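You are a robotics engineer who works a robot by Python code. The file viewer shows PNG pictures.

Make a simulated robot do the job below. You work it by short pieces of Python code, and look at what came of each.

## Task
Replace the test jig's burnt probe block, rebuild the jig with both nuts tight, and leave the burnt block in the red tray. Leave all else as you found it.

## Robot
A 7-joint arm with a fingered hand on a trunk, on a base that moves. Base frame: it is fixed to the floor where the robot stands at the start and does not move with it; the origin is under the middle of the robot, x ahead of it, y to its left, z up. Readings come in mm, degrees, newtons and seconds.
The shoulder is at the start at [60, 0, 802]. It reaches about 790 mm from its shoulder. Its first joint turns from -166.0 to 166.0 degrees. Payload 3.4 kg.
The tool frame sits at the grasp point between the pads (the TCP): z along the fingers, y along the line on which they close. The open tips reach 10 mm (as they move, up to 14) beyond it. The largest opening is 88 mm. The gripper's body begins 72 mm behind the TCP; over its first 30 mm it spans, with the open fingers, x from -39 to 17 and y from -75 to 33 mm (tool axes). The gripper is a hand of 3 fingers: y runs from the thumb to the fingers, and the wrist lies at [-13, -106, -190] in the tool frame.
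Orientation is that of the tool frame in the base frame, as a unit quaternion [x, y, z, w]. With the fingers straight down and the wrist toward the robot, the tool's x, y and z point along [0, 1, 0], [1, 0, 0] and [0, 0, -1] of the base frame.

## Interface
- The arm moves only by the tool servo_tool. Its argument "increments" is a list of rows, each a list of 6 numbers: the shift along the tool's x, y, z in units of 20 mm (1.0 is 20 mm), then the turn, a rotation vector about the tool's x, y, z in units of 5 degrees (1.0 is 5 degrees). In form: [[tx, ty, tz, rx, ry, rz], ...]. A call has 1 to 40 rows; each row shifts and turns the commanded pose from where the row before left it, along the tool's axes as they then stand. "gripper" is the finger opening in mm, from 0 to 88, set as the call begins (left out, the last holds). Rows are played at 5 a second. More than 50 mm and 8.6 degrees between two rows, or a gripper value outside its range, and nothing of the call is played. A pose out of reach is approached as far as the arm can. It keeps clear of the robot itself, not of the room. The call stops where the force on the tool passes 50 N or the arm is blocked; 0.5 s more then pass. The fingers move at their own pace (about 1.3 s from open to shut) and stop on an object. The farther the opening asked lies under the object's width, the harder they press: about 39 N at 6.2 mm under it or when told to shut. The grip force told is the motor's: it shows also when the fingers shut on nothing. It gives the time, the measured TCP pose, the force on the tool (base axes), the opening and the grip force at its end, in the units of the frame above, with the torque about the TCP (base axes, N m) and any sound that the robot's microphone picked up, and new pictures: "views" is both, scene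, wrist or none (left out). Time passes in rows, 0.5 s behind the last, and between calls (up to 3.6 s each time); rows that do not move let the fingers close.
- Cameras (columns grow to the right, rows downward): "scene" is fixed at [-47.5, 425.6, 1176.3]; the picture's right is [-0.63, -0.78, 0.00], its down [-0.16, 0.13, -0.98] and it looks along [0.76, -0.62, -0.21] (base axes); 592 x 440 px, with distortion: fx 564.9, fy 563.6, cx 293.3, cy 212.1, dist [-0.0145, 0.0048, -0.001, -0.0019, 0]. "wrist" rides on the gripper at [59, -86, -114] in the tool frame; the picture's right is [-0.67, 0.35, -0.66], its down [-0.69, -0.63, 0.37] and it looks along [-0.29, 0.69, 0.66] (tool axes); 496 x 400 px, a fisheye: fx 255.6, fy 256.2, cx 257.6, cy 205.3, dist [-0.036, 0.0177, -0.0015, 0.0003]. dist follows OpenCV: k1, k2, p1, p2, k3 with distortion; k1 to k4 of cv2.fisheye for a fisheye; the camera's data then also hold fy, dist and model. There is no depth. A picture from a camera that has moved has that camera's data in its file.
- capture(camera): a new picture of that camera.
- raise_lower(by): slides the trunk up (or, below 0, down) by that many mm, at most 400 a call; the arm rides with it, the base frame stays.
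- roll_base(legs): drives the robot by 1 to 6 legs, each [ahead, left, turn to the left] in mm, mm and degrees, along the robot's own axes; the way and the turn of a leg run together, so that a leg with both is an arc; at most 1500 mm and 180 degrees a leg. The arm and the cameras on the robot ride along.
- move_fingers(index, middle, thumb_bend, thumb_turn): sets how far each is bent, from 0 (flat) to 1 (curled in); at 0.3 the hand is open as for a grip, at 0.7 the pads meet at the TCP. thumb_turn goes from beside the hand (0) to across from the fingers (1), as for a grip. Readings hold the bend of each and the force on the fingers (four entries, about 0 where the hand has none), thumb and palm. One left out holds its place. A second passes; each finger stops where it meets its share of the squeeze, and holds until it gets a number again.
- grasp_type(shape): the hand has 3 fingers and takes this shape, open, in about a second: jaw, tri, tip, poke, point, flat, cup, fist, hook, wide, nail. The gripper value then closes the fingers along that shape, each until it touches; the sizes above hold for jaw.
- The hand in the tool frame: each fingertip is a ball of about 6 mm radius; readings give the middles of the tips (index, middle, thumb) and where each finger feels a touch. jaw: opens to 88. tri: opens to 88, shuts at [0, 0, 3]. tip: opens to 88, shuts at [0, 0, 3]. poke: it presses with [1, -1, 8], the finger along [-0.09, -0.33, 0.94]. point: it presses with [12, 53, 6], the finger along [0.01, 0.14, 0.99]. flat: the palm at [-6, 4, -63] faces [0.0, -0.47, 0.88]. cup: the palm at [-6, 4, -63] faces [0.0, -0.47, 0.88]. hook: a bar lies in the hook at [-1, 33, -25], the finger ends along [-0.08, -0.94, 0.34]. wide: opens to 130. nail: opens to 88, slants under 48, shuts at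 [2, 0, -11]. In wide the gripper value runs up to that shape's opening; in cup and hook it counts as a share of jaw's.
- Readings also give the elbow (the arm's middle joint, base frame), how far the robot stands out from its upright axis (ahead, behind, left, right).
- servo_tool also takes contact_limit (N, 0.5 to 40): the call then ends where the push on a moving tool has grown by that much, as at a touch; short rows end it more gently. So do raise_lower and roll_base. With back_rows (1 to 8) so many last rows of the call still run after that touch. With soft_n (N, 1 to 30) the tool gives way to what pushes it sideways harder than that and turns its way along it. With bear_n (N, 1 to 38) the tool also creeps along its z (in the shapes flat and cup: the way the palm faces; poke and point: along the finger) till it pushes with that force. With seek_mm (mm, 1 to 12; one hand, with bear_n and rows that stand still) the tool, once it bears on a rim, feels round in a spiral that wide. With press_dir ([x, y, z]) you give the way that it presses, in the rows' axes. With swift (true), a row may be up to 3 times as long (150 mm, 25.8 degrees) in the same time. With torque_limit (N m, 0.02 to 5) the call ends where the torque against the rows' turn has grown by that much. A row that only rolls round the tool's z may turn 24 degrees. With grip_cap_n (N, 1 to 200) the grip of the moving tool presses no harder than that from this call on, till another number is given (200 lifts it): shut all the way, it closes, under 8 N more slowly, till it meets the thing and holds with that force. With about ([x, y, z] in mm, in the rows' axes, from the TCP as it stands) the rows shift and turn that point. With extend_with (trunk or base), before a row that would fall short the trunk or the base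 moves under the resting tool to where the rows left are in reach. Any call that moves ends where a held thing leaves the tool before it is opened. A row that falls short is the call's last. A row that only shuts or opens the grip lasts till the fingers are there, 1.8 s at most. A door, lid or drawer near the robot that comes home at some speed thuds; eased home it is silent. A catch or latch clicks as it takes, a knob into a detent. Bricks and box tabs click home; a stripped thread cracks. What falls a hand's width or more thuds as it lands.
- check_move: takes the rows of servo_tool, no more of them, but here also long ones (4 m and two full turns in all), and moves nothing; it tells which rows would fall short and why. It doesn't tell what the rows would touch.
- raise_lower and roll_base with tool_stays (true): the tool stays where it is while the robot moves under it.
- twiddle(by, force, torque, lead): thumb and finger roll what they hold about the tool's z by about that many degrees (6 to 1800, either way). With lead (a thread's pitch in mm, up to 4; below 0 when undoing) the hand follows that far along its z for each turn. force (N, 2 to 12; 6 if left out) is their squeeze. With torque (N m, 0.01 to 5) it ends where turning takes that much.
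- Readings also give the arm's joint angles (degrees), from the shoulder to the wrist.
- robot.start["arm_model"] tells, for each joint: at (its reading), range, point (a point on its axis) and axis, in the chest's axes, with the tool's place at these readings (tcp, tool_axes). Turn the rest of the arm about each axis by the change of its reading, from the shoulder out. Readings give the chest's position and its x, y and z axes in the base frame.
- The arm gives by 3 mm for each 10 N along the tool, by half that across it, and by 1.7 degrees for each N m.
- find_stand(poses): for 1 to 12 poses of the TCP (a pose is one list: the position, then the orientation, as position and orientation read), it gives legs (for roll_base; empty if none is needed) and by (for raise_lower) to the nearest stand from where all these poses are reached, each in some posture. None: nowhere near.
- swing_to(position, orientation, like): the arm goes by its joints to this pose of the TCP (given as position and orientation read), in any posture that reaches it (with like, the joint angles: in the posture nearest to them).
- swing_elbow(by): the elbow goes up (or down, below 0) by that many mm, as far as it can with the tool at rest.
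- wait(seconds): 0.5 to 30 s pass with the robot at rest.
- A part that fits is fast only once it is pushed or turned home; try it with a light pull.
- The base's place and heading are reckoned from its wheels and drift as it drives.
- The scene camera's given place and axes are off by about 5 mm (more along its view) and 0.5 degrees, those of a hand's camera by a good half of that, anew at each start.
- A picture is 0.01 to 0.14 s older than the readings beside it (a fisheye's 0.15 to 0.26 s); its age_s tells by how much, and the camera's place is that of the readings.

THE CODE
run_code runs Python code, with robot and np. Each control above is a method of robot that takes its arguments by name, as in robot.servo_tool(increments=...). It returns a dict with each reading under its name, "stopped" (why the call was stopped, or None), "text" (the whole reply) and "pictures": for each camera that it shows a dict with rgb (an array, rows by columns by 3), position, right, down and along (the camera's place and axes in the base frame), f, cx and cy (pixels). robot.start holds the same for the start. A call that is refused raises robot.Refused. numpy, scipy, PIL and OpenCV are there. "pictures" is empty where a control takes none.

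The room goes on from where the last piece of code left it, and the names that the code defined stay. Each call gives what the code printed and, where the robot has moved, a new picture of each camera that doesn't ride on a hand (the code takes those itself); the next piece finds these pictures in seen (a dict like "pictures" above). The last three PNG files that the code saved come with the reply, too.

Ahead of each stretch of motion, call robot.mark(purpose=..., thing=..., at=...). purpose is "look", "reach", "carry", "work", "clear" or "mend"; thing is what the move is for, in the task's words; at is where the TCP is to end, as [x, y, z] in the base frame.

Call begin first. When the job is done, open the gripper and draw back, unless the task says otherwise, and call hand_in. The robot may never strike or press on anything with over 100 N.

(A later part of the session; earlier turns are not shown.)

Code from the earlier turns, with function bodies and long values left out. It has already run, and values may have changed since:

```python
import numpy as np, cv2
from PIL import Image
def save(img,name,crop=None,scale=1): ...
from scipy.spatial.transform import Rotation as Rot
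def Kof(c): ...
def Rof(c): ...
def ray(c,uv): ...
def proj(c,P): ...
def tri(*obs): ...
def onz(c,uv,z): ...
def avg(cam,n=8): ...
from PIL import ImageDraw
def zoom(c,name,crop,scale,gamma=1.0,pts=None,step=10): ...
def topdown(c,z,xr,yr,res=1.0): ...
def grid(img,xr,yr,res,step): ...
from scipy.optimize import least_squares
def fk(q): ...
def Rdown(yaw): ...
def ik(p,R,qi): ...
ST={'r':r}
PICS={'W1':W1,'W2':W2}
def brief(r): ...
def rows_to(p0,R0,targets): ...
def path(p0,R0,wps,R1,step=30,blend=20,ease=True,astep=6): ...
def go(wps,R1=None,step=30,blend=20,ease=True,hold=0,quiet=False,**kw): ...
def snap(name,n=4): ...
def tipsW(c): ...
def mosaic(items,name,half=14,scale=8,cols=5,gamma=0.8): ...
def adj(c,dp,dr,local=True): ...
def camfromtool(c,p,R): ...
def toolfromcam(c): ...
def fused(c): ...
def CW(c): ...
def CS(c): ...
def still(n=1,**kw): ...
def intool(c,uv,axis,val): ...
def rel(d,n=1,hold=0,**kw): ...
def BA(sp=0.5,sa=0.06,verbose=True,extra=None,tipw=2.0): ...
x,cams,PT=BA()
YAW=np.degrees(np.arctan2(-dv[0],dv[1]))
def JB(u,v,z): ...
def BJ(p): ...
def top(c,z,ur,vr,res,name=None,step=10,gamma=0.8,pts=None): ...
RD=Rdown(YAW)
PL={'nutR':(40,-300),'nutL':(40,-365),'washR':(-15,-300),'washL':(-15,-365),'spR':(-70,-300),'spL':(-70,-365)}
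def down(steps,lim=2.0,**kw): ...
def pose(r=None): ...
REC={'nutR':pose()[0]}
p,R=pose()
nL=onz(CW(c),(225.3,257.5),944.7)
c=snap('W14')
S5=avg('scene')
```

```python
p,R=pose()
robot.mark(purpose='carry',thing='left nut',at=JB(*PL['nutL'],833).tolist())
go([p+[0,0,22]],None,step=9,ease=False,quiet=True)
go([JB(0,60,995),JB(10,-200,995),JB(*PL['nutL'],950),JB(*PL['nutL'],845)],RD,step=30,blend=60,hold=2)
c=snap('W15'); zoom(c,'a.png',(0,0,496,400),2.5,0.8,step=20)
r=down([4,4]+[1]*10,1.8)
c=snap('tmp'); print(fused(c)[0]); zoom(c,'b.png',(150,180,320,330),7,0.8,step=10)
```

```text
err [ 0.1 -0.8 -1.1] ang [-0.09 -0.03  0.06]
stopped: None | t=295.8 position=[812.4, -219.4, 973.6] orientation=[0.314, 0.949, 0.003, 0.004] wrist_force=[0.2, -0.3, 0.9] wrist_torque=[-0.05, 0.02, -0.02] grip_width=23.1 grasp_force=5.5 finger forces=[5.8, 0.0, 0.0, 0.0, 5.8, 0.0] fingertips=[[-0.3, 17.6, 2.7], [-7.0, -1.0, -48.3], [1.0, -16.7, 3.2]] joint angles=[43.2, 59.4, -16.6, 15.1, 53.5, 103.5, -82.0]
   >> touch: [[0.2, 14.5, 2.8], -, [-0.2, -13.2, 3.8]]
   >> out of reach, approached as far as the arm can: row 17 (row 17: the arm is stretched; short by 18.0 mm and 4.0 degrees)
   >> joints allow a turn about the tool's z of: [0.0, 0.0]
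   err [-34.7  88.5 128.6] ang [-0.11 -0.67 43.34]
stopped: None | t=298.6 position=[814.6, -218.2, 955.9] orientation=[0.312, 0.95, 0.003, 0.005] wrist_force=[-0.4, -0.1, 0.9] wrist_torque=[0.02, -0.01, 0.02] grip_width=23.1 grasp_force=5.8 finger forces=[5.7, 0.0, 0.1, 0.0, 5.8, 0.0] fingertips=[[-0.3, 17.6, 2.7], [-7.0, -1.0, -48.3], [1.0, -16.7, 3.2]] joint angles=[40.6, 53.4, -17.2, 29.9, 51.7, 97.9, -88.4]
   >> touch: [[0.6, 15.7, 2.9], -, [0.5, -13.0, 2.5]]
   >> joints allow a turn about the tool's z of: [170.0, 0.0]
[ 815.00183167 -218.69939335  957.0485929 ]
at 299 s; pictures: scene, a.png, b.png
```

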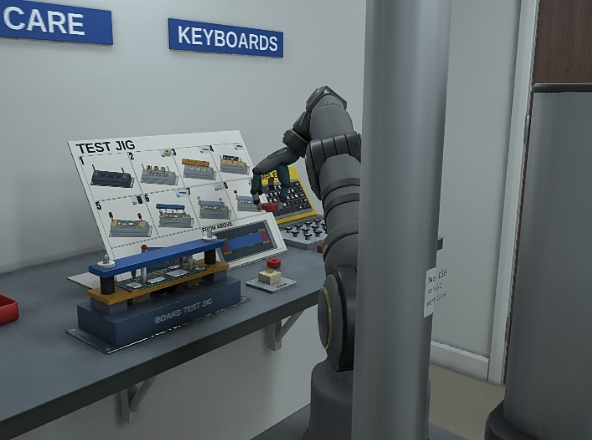

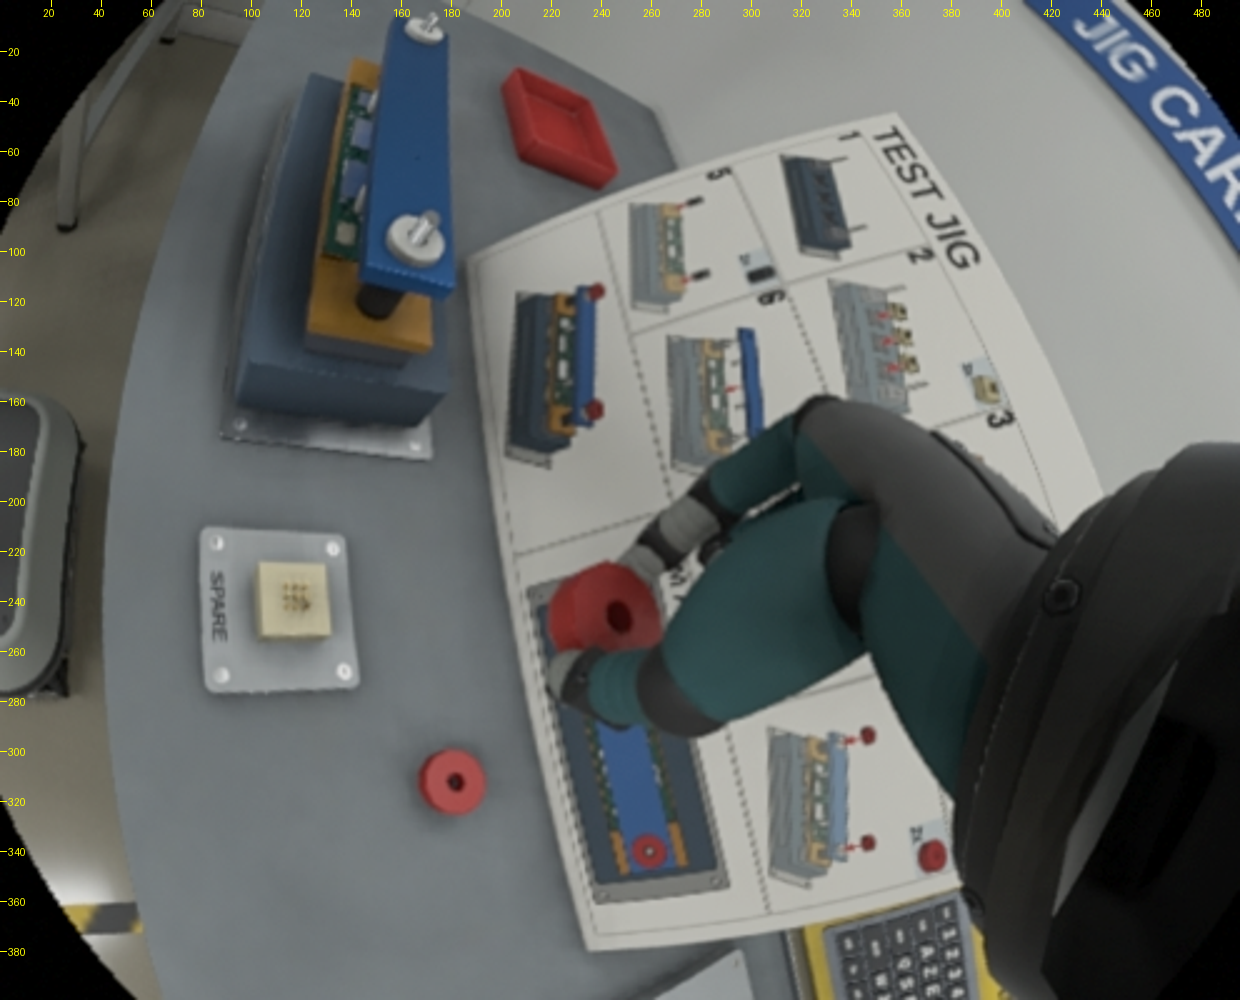

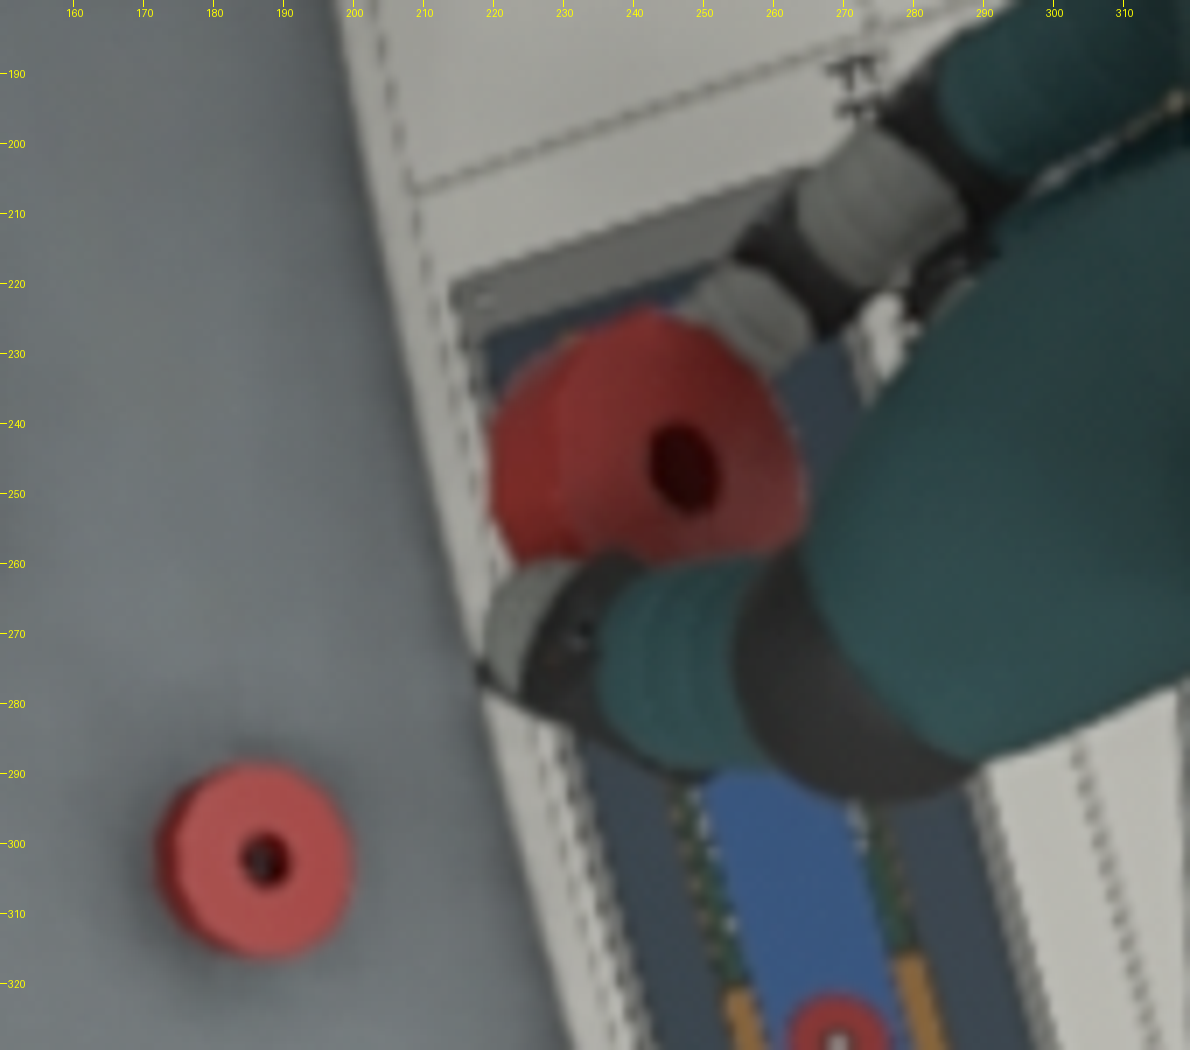

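```python
def path(p0,R0,wps,R1,step=30,blend=20,ease=True,astep=7,rotby=1.0):
    P=[p0]+[np.array(w,float) for w in wps]; pts=[P[0]]
    for i in range(1,len(P)-1):
        a,b,c=P[i-1],P[i],P[i+1]; la,lc=np.linalg.norm(a-b),np.linalg.norm(c-b); d=min(blend,la*.5,lc*.5)
        if d<1e-3: pts.append(b); continue
        A=b+(a-b)/la*d; C=b+(c-b)/lc*d
        for t in np.linspace(0,1,9): pts.append((1-t)**2*A+2*t*(1-t)*b+t*t*C)
    pts.append(P[-1]); pts=np.array(pts)
    s=np.r_[0,np.cumsum(np.linalg.norm(np.diff(pts,axis=0),axis=1)+1e-9)]
    rv=Rot.from_matrix(R0.T@R1).as_rotvec(); ang=np.degrees(np.linalg.norm(rv))
    n=max(1,int(np.ceil(s[-1]/step)),int(np.ceil(ang/astep/rotby)))
    w=np.r_[.35,.7,np.ones(n-1),.7,.35] if ease and n>=2 else np.ones(n)
    f=np.cumsum(w)/w.sum()
    return [(np.array([np.interp(x*s[-1],s,pts[:,k]) for k in range(3)]),R0@Rot.from_rotvec(rv*min(1,x/rotby)).as_matrix()) for x in f]
def brief(r):
    keys=['t','position','orientation','wrist_force','grip_width','grasp_force','finger forces','fingertips','joint angles']
    print('stopped:',r['stopped'],'|',' '.join(f"{k}={np.array(r[k]).tolist()}" for k in keys if k in r),'J=',BJ(r['position']))
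    known=('t:','position','orientation','wrist_','grip_width','grasp_force','shape','bend','finger forces','fingertips','joint angles','elbow','trunk','robot x','stands','chest','joints allow','stopped')
    for l in r['text'].split('\n'):
        if not l.startswith(known): print('   >>',l)
def go(wps,R1=None,step=30,blend=20,ease=True,hold=0,quiet=False,rotby=1.0,start=None,strict=True,**kw):
    p0,R0=start or pose()
    if R1 is None: R1=R0
    wps=np.atleast_2d(np.array(wps,float))
    rows=rows_to(p0,R0,path(p0,R0,list(wps),R1,step,blend,ease,rotby=rotby))+[[0.]*6]*hold
    assert len(rows)<=40,len(rows)
    if np.linalg.norm(wps[-1]-p0)>60:
        ck=robot.check_move(increments=rows)
        if 'short' in ck['text'] and 'no row' not in ck['text'].lower(): 
            if ST.get('ckok')!=ck['text']: raise RuntimeError(ck['text'])
    r=robot.servo_tool(increments=rows,**kw); ST['r']=r
    if not quiet or r['stopped']: brief(r)
    p,R=pose(); e=p-wps[-1]
    print('   err',e.round(1),'ang',np.degrees(Rot.from_matrix(R@R1.T).as_rotvec()).round(2),'J',BJ(p))
    if strict and (np.linalg.norm(e)>6 or r['stopped']): raise RuntimeError('off target')
    return r
p0,R0=pose(); rows=rows_to(p0,R0,path(p0,R0,[JB(*PL['nutL'],900),JB(*PL['nutL'],845)],RD,24,40,rotby=0.55))
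print(robot.check_move(increments=rows))
```

```text
{'stopped': None, 'text': 'every row is in reach\nfingertips at the last pose, as now bent (base frame): [[863.0, -305.0, 843.0], [845.0, -315.0, 895.0], [829.0, -310.0, 843.0]]', 'every row is in reach': '', 'fingertips at the last pose, as now bent (base frame)': [[863.0, -305.0, 843.0], [845.0, -315.0, 895.0], [829.0, -310.0, 843.0]], 'pictures': {}}
at 299 s; pictures: scene
```

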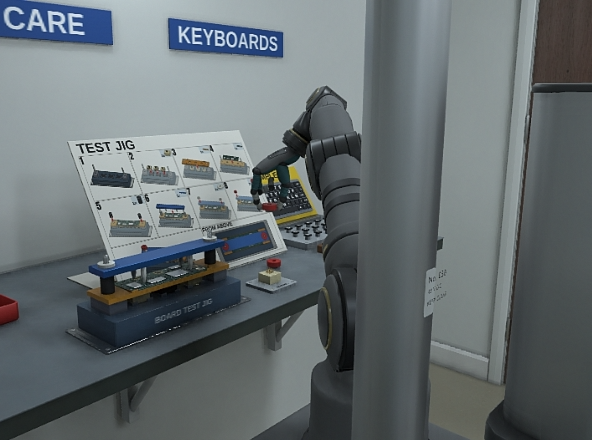

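```python
def go(wps,R1=None,step=30,blend=20,ease=True,hold=0,quiet=False,rotby=1.0,start=None,strict=True,**kw):
    p0,R0=start or pose()
    if R1 is None: R1=R0
    wps=np.atleast_2d(np.array(wps,float))
    rows=rows_to(p0,R0,path(p0,R0,list(wps),R1,step,blend,ease,rotby=rotby))+[[0.]*6]*hold
    assert len(rows)<=40,len(rows)
    ck=robot.check_move(increments=rows)
    if 'every row is in reach' not in ck['text']: raise RuntimeError(ck['text'])
    r=robot.servo_tool(increments=rows,**kw); ST['r']=r
    if not quiet or r['stopped']: brief(r)
    p,R=pose(); e=p-wps[-1]
    print('   err',e.round(1),'ang',np.degrees(Rot.from_matrix(R@R1.T).as_rotvec()).round(2),'J',BJ(p))
    if strict and (np.linalg.norm(e)>6 or r['stopped']): raise RuntimeError('off target')
    return r
go([JB(*PL['nutL'],900),JB(*PL['nutL'],845)],RD,step=24,blend=40,rotby=0.55)
r=down([4,4]+[1]*10,1.8)
c=snap('tmp'); print(fused(c)[0]); zoom(c,'b.png',(100,150,320,330),5,0.8,step=10)
```

```text
stopped: None | t=301.9 position=[846.8, -309.5, 845.9] orientation=[0.645, 0.764, -0.001, 0.002] wrist_force=[0.1, 0.0, -0.8] grip_width=23.1 grasp_force=5.7 finger forces=[5.6, 0.0, 0.0, 0.0, 5.8, 0.1] fingertips=[[-0.3, 17.6, 2.7], [-7.0, -1.0, -48.3], [1.0, -16.7, 3.2]] joint angles=[38.6, 53.7, -21.9, 51.4, 53.2, 60.2, -70.1] J= [  39.4 -366.5  845.9]
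   >> touch: [[1.0, 15.3, 3.3], -, [0.0, -13.1, 3.0]]
   err [-0.  -1.6  0.5] ang [-0.23 -0.07 -0.38] J [  39.7 -366.6  845.5]
stopped: stopped in row 9: the force on the tool changed by as much as was asked; the commanded pose now lies on the row's line, as far along as the tool got | t=304.2 position=[846.4, -308.5, 831.1] orientation=[0.645, 0.764, -0.001, 0.002] wrist_force=[0.3, 0.3, 0.5] grip_width=24.2 grasp_force=6.0 finger forces=[5.8, 0.0, 0.1, 0.0, 5.8, 0.0] fingertips=[[-0.3, 17.6, 2.7], [-7.0, -1.0, -48.3], [0.0, -17.0, 2.5]] joint angles=[38.6, 54.0, -21.2, 53.4, 53.7, 58.2, -71.8] J= [  39.2 -365.5  831.1]
   >> touch: [[0.5, 14.8, 3.0], -, [-0.2, -12.6, 3.4]]
[ 846.94280213 -309.03437948  831.63891155]
at 304 s; pictures: scene, b.png
```

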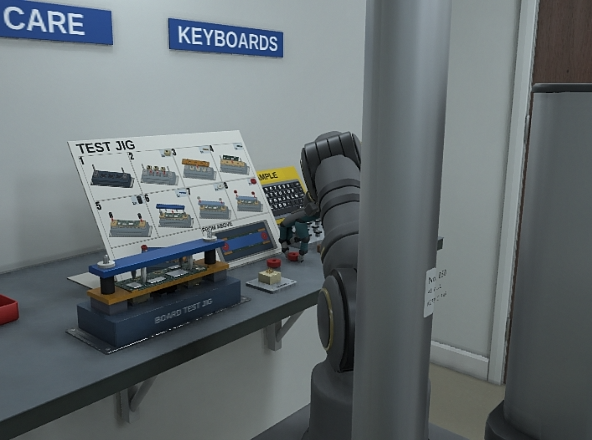

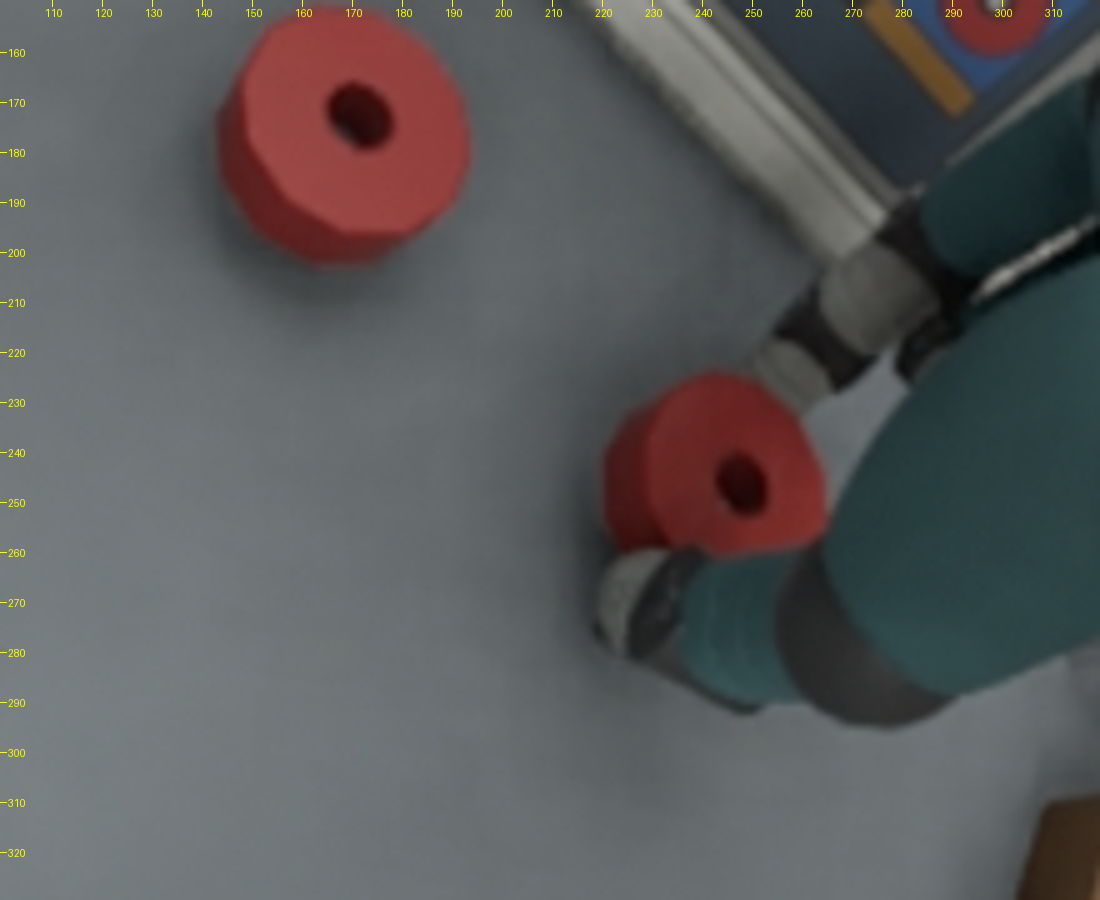

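```python
REC['nutL']=pose()[0]
print('nutR shelf',BJ(onz(CW(PICS['tmp']),(171.5,172.7),835.3)))
S6=avg('scene')
def wire(c,name,crop,scale,lines,gamma=0.7,step=10):
    zoom(c,name,crop,scale,gamma,step=step); im=Image.open(name); d=ImageDraw.Draw(im)
    for L in lines:
        uv=proj(c,L); xy=[((u-crop[0]+.5)*scale,(v-crop[1]+.5)*scale) for u,v in uv]; d.line(xy,fill='lime')
    im.save(name)
def circ(u,v,z,r,n=36):
    a=np.linspace(0,2*np.pi,n+1); return JB(u+r*np.cos(a),v+r*np.sin(a),np.full(n+1,float(z))).T
def rect(u0,u1,v0,v1,z,n=12):
    t=np.linspace(0,1,n); U=np.r_[u0+(u1-u0)*t,np.full(n,u1),u1+(u0-u1)*t,np.full(n,u0)]; V=np.r_[np.full(n,v0),v0+(v1-v0)*t,np.full(n,v1),v1+(v0-v1)*t]
    return JB(U,V,np.full(4*n,float(z))).T
cS=CS(S6)
for k,o in {'barFRtop':[('W6',(227,289)),('W8',(186,258))],}.items(): pass
L=[circ(0,-98,929.5,12),circ(0,-98,925,12),circ(0,98,929.5,12),circ(0,98,925,12),circ(0,-98,943,3),circ(0,98,943,3),rect(-16,16,-113,113,925),rect(-16,16,-113,113,917),rect(-25,25,-114,114,887),rect(-25,25,-114,114,881),circ(0,-98,887,9),circ(0,98,887,9)]
wire(cS,'a.png',(75,215,245,325),7,L)
wire(CW(PICS['W15']),'b.png',(90,0,200,180),6,L)
wire(CW(PICS['W13']),'c.png',(140,200,330,390),6,L)
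```

```text
nutR shelf [  39.3 -302.3  835.3]
at 304 s; pictures: a.png, b.png, c.png
```

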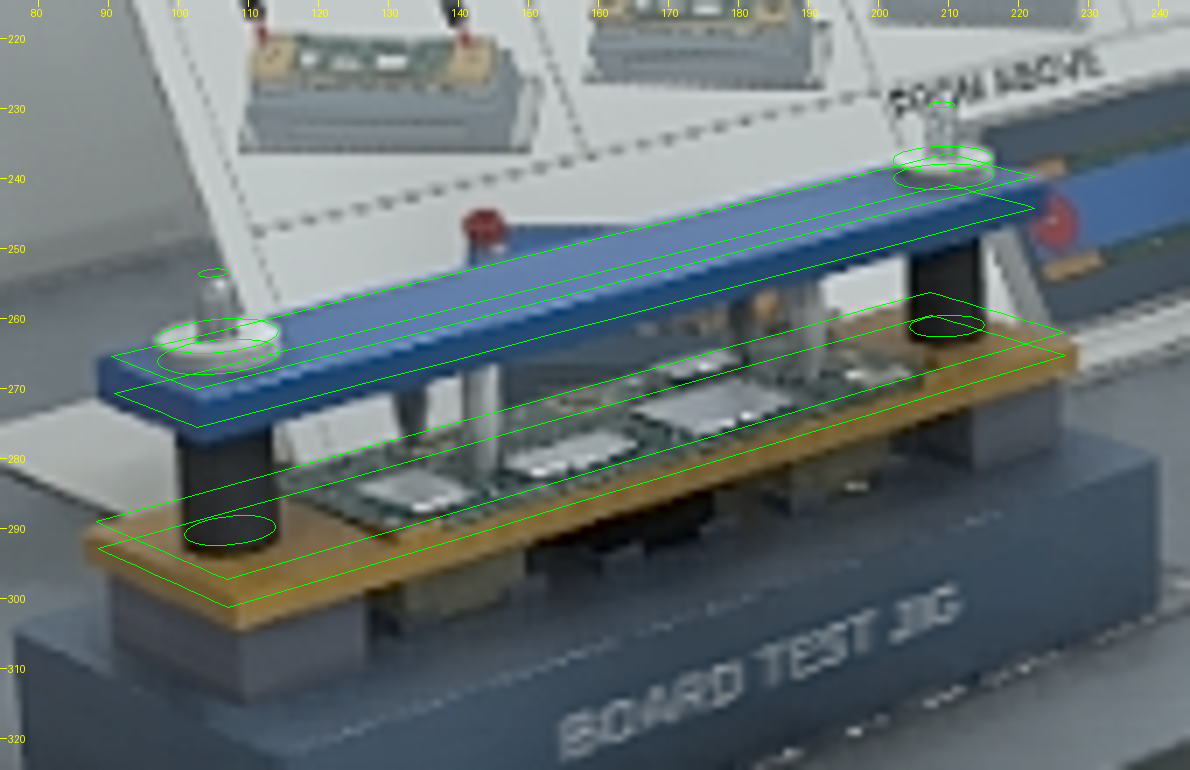

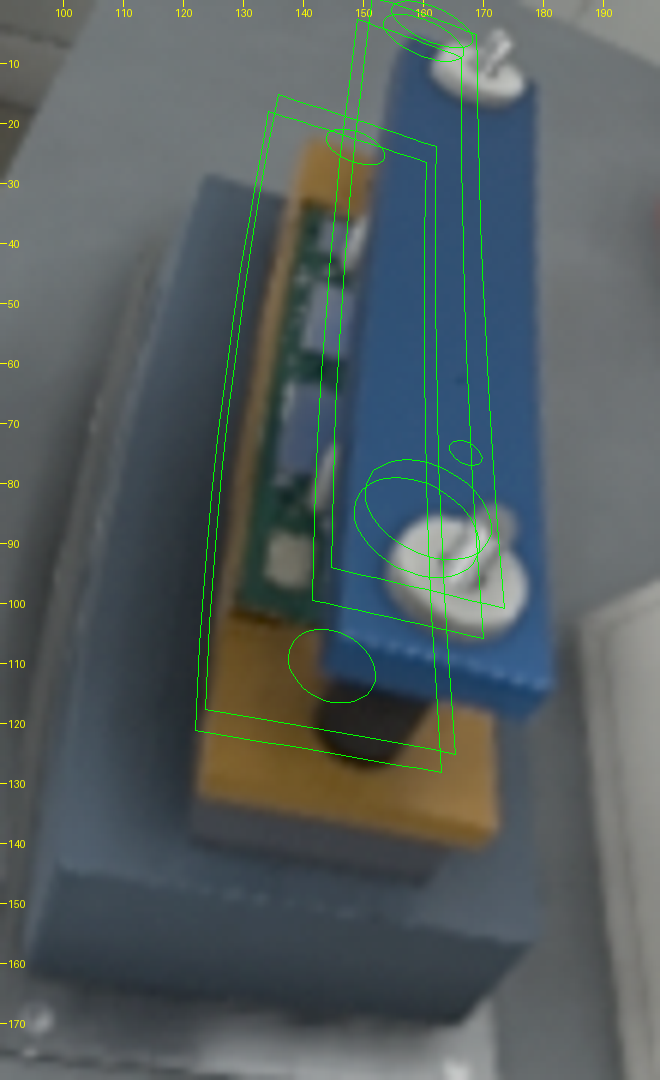

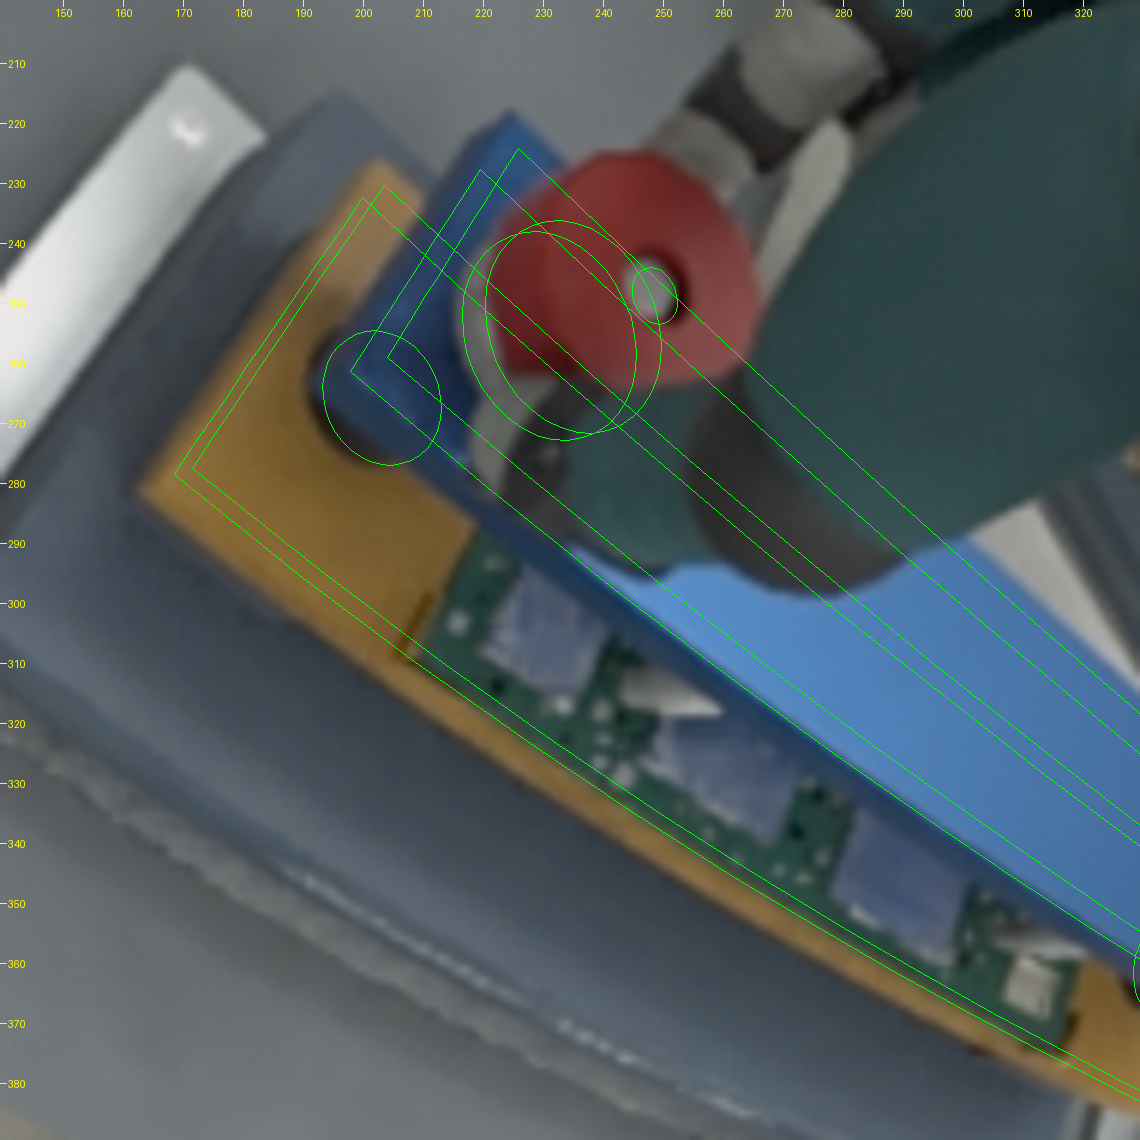

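```python
p,R=pose()
robot.mark(purpose='clear',thing='left nut',at=(p+[0,0,60]).tolist())
still(2,gripper=46)
go([p+[0,0,70],JB(10,-250,960)],None,step=30,blend=40,quiet=True)
robot.mark(purpose='reach',thing='right washer',at=JB(0,-98,925).tolist())
r=robot.grasp_type(shape='nail'); ST['r']=r; brief(r)
R40=Rdown(YAW+40)
go([JB(0,-180,985),JB(0,-98,975),JB(0,-98,955)],R40,step=24,blend=30,hold=3,gripper=34)
c=snap('W16')
L=[circ(0,-98,929,12),circ(0,-98,924,12),circ(0,-98,943,3.3),rect(-17,17,-116,116,924),rect(-26,26,-116,116,884)]
wire(CW(c),'a.png',(140,180,320,330),7,L)
S6=avg('scene'); zoom(S6,'c.png',(170,180,250,260),12,0.7,pts=proj(CS(S6),tipsW(c)))
```

```text
stopped: None | t=305.9 position=[846.5, -308.6, 830.6] orientation=[0.645, 0.764, -0.001, 0.002] wrist_force=[0.1, 0.1, -0.1] grip_width=45.5 grasp_force=0.1 finger forces=[0.1, 0.0, 0.0, 0.1, 0.0, 0.0] fingertips=[[0.2, 28.8, 2.8], [-7.0, -3.1, -39.6], [0.1, -30.0, 3.4]] joint angles=[38.6, 54.0, -21.2, 53.4, 53.7, 58.2, -71.8] J= [  39.2 -365.6  830.6]
   >> mean force: [-0.01, -0.02, 0.47]
   err [-2.3  2.5  0.8] ang [-0.11 -0.05  0.08] J [   8.2 -247.2  960.8]
stopped: None | t=309.3 position=[794.9, -197.4, 961.1] orientation=[0.645, 0.764, -0.003, 0.002] wrist_force=[0.1, -0.1, 0.4] grip_width=77.5 grasp_force=0.1 finger forces=[0.0, 0.0, 0.0, 0.0, 0.0, 0.0] fingertips=[[-0.1, 49.2, 1.8], [-7.0, -3.1, -39.6], [-0.9, -48.6, 1.1]] joint angles=[22.5, 20.6, -24.7, 82.1, 40.8, 56.9, -60.9] J= [   7.8 -247.1  961.1]
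stopped: None | t=312.2 position=[761.9, -52.4, 956.6] orientation=[0.341, 0.94, 0.0, -0.001] wrist_force=[0.4, 0.1, -0.3] grip_width=33.8 grasp_force=0.1 finger forces=[0.0, 0.1, 0.0, 0.0, 0.1, 0.0] fingertips=[[1.4, 23.3, -10.9], [-7.8, -2.7, -40.2], [0.6, -22.6, -10.8]] joint angles=[18.2, 13.2, -14.7, 91.3, 41.7, 69.7, -86.3] J= [ 6.000e-01 -9.860e+01  9.566e+02]
   >> mean force: [-0.2, 0.16, -0.04]
   err [ 1.9 -1.4  1.4] ang [0.07 0.05 0.12] J [  1.6 -99.7 956.4]
at 312 s; pictures: scene, a.png, c.png
```

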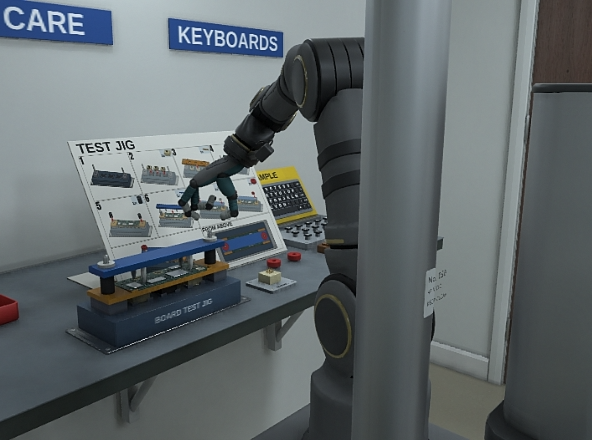

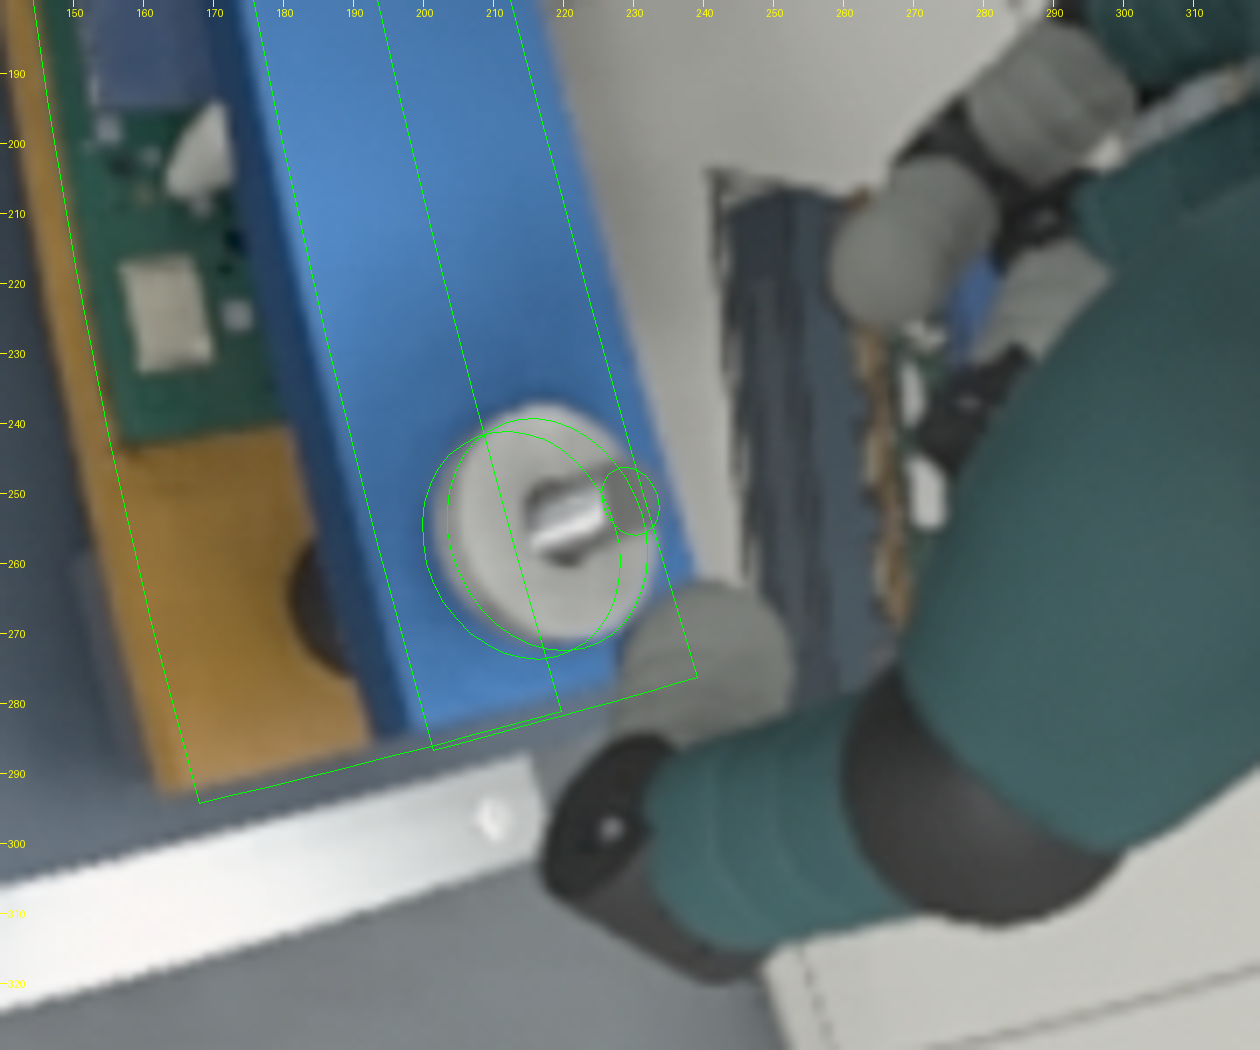

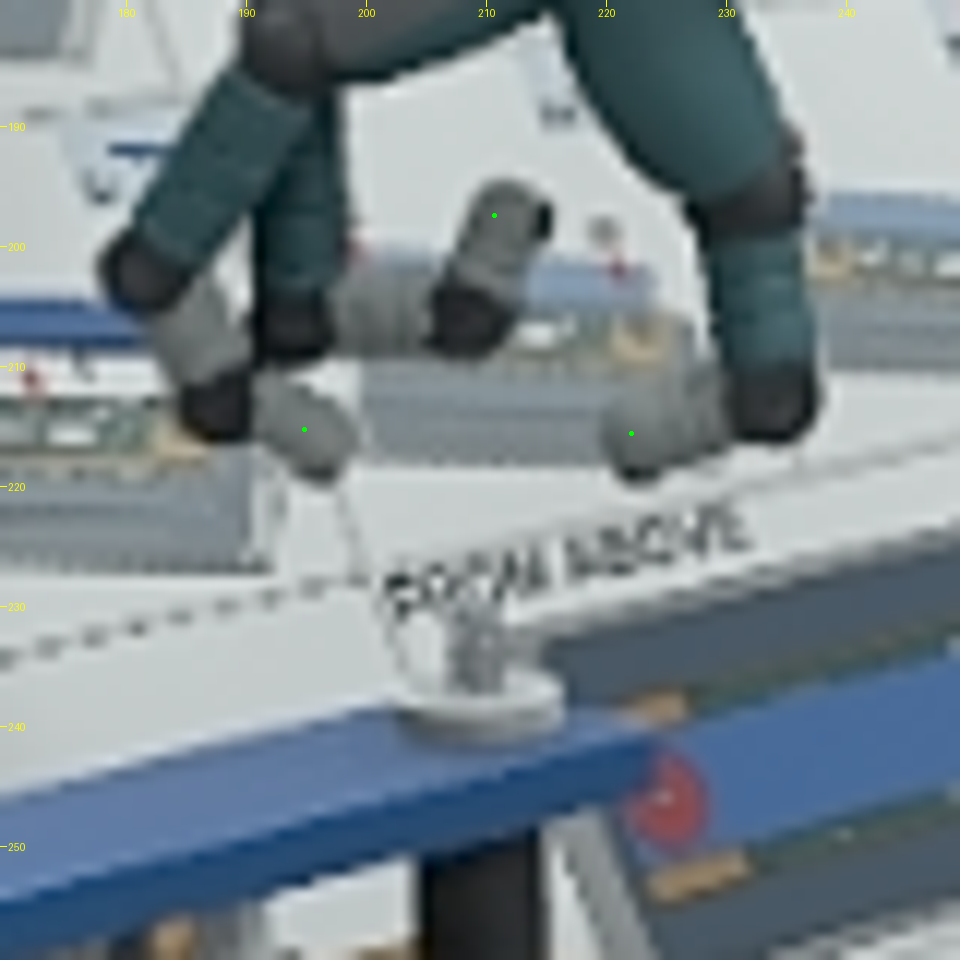

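```python
from scipy.ndimage import map_coordinates, gaussian_filter
def edgefit(c,model,x0,search=(4,2.5,1.5),prior=None,name=None,crop=None,scale=7,minresp=1.5,gamma=0.7):
    """model(x)-> list of polylines (Nx3, base frame)"""
    img=gaussian_filter(255*(c['rgb']/255.)**gamma,(0.5,0.5,0)); x=np.array(x0,float)
    def samp(x):
        U=[];N=[]
        for L in model(x):
            uv=proj(c,L); t=np.gradient(uv,axis=0); t/=np.linalg.norm(t,axis=1)[:,None]+1e-9; U.append(uv);N.append(np.c_[-t[:,1],t[:,0]])
        return np.vstack(U),np.vstack(N)
    for s in search:
        U,N=samp(x); ts=np.arange(-s-.5,s+.51,0.1); Pp=U[:,None]+ts[None,:,None]*N[:,None]
        prof=np.stack([map_coordinates(img[...,k],[Pp[...,1],Pp[...,0]],order=3,mode='nearest') for k in range(3)],-1)
        g=np.linalg.norm(prof[:,10:]-prof[:,:-10],axis=-1); tt=ts[5:-5]
        j=g.argmax(1); ok=(g.max(1)>minresp)&(j>0)&(j<len(tt)-1); E=U+tt[j][:,None]*N
        def f(y):
            res=(((samp(y)[0]-E)*N).sum(1))[ok]
            return np.r_[res,(y-np.array(x0))/np.array(prior)*0.3] if prior is not None else res
        r=least_squares(f,x,loss='cauchy',f_scale=0.4); x=r.x
    print('   fit',x.round(2),'n',ok.sum(),'/',len(ok),'med',np.median(np.abs(r.fun)).round(2))
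    if name:
        U,_=samp(x)
        if crop is None: crop=(int(max(0,U[:,0].min()-20)),int(max(0,U[:,1].min()-20)),int(min(496,U[:,0].max()+20)),int(min(440,U[:,1].max()+20)))
        scale=min(scale*2,1100//max(crop[2]-crop[0],crop[3]-crop[1]))
        wire(c,name,crop,scale,model(x))
    return x
def arc(u,v,z,r,a0,a1,n=30):
    a=np.radians(np.linspace(a0,a1,n)); return JB(u+r*np.cos(a),v+r*np.sin(a),np.full(n,float(z))).T
def seg(a,b,n=20):
    t=np.linspace(0,1,n)[:,None]; P=np.array(a,float)*(1-t)+np.array(b,float)*t; return JB(P[:,0],P[:,1],P[:,2]).T
c=CW(PICS['W16']); print(BJ(c['position']))
# far half of the top rim, near half of the bottom rim, stud's top
x=edgefit(c,lambda x:[arc(x[0],x[1],929,x[2],-80,100),arc(x[0],x[1],929-x[3],x[2],130,260)],[0,-98,12,5],name='a.png')
```

```text
[-104.5 -113.9 1075.3]
   fit [  1.75 -97.02  12.11   4.97] n 52 / 60 med 0.11
at 312 s; pictures: a.png
```

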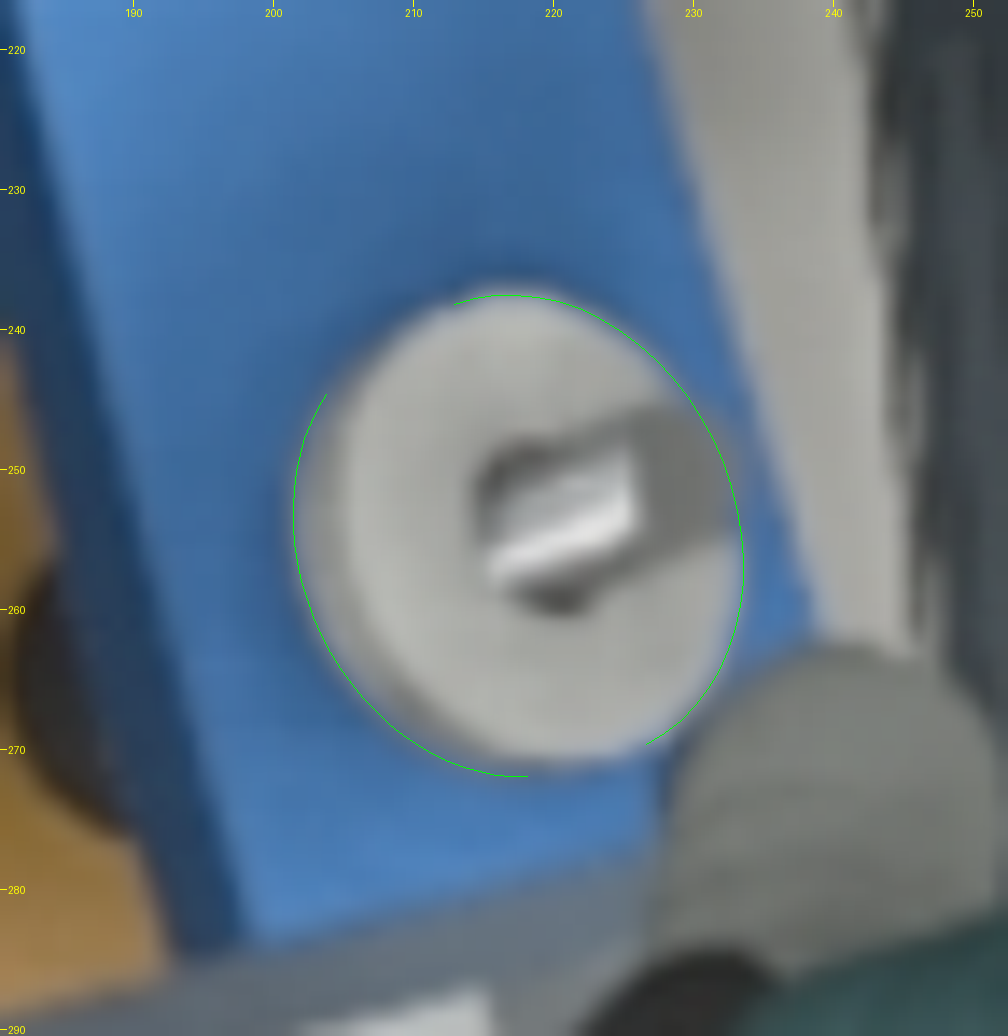

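```python
R45=Rdown(YAW+45)
w=JB(x[0],x[1],924)-R45@np.array([1.0,0.3,0])
go([[w[0],w[1],942],[w[0],w[1],924]],R45,step=10,gripper=31,hold=0)
r=down([1]*8,2.5)
r=still(2)
c=snap('W17'); zoom(c,'a.png',(180,190,320,330),8,0.7)
S6=avg('scene'); zoom(S6,'c.png',(170,190,250,270),12,0.7,pts=proj(CS(S6),tipsW(c)))
```

```text
stopped: None | t=314.0 position=[761.9, -50.5, 924.1] orientation=[0.303, 0.953, 0.001, 0.0] wrist_force=[-0.8, 0.0, -0.3] grip_width=31.6 grasp_force=0.0 finger forces=[0.0, 0.0, 0.1, 0.1, 0.0, 0.1] fingertips=[[1.3, 21.9, -11.5], [-7.2, -3.3, -39.5], [1.2, -21.9, -11.3]] joint angles=[19.1, 16.0, -13.7, 93.5, 43.4, 68.6, -93.6] J= [ 9.000e-01 -9.670e+01  9.241e+02]
   err [-0.9  0.7 -0.2] ang [ 0.1  -0.07 -0.3 ] J [  1.5 -97.1 923.8]
stopped: stopped in row 6: the force on the tool changed by as much as was asked; the commanded pose now lies on the row's line, as far along as the tool got | t=315.7 position=[761.5, -50.4, 920.3] orientation=[0.303, 0.953, 0.002, 0.0] wrist_force=[0.4, -0.6, 1.3] grip_width=30.9 grasp_force=0.0 finger forces=[2.0, 0.0, 0.0, 0.1, 0.0, 0.0] fingertips=[[0.9, 20.4, -10.0], [-7.2, -3.3, -39.5], [1.0, -22.3, -11.7]] joint angles=[19.2, 16.1, -13.6, 94.1, 43.7, 68.1, -94.1] J= [ 5.000e-01 -9.650e+01  9.203e+02]
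   >> touch: [[4.0, 19.6, -4.2], -, -]
stopped: None | t=316.2 position=[761.4, -50.4, 920.4] orientation=[0.303, 0.953, 0.002, 0.0] wrist_force=[0.7, -1.0, 2.9] grip_width=30.9 grasp_force=0.1 finger forces=[2.8, 0.1, 0.0, 0.1, 0.0, 0.0] fingertips=[[0.6, 20.8, -9.7], [-7.2, -3.3, -39.5], [1.0, -22.3, -11.7]] joint angles=[19.2, 16.1, -13.6, 94.1, 43.7, 68.1, -94.1] J= [ 4.000e-01 -9.650e+01  9.204e+02]
   >> mean force: [0.69, -0.37, 1.9]
   >> touch: [[4.4, 19.5, -3.7], -, -]
at 316 s; pictures: scene, a.png, c.png
```

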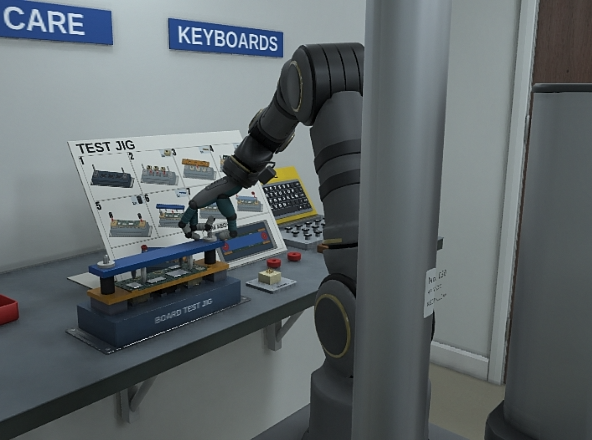

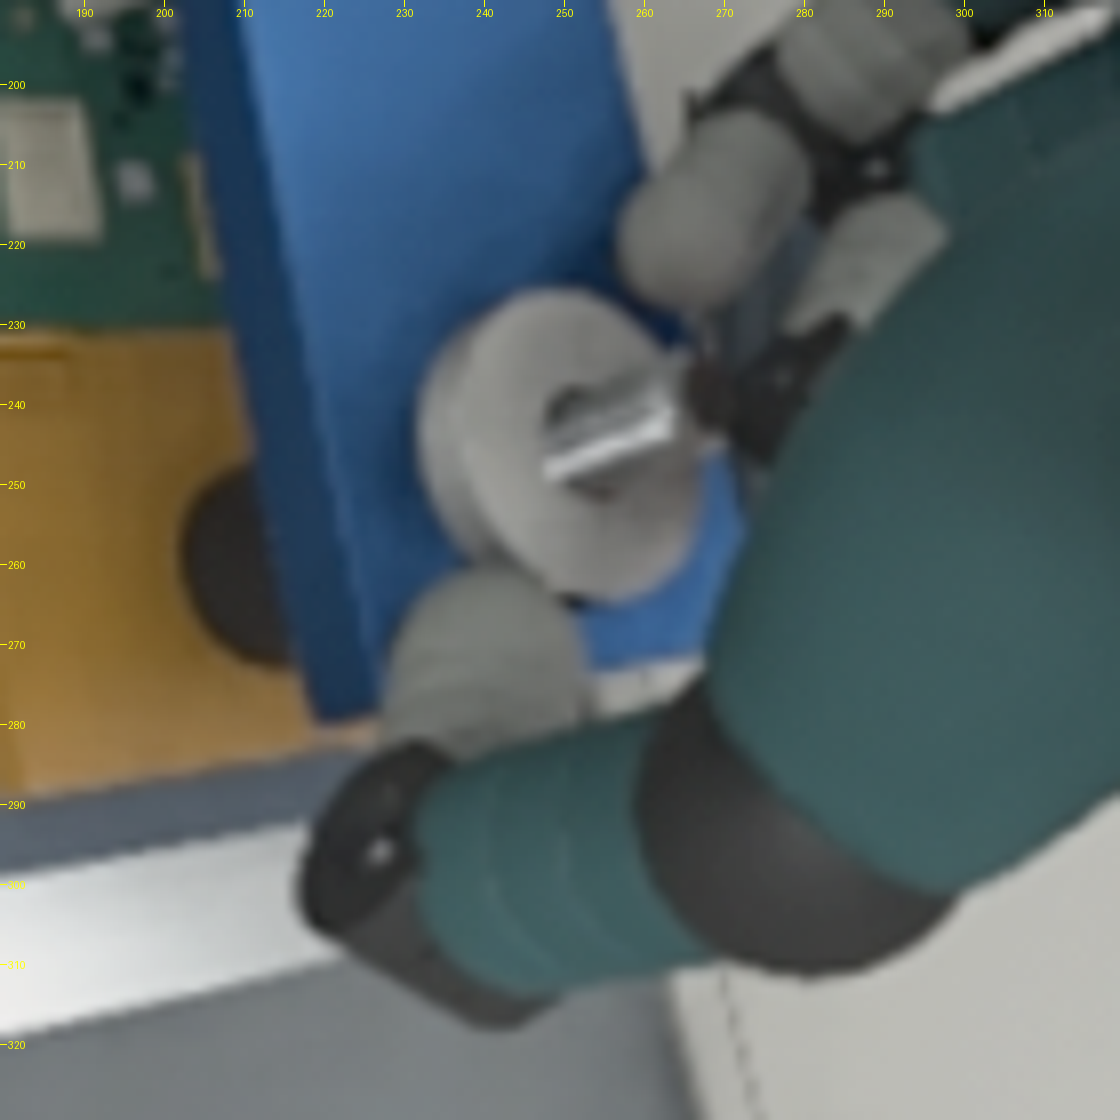

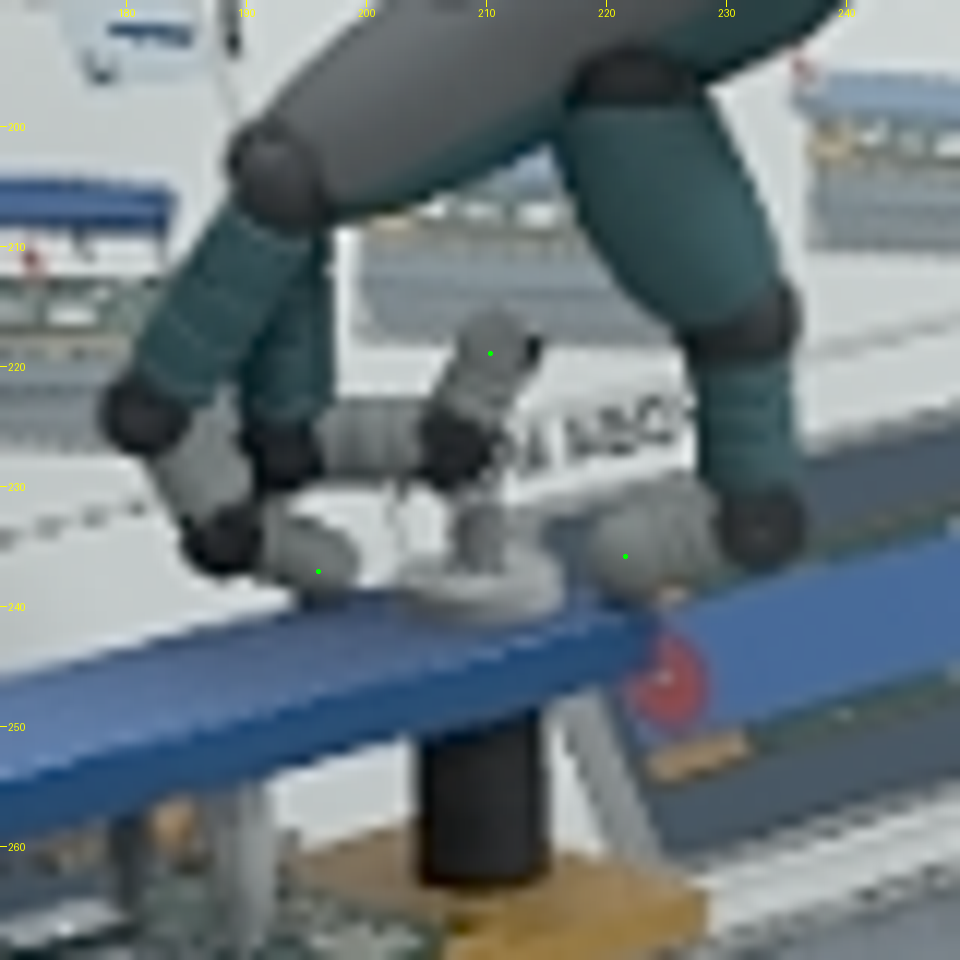

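```python
r=still(3,gripper=0,grip_cap_n=5,bear_n=3)
c=snap('W18'); zoom(c,'a.png',(180,190,320,330),8,0.7)
S6=avg('scene'); zoom(S6,'c.png',(170,190,250,270),12,0.7,pts=proj(CS(S6),tipsW(c)))
```

```text
stopped: None | t=318.0 position=[761.4, -50.3, 920.6] orientation=[0.303, 0.953, 0.002, 0.0] wrist_force=[0.2, 0.3, 4.0] grip_width=19.5 grasp_force=5.1 finger forces=[6.1, 0.0, 0.0, 0.0, 4.8, 0.0] fingertips=[[1.7, 15.0, -11.0], [-6.9, -3.7, -45.9], [2.5, -17.5, -10.5]] joint angles=[19.2, 16.0, -13.6, 94.3, 43.7, 68.0, -94.1] J= [ 4.000e-01 -9.640e+01  9.206e+02]
   >> mean force: [0.03, 0.05, 2.93]
   >> touch: [[1.6, 10.6, -6.9], -, [-0.2, -12.9, -6.9]]
at 318 s; pictures: scene, a.png, c.png
```

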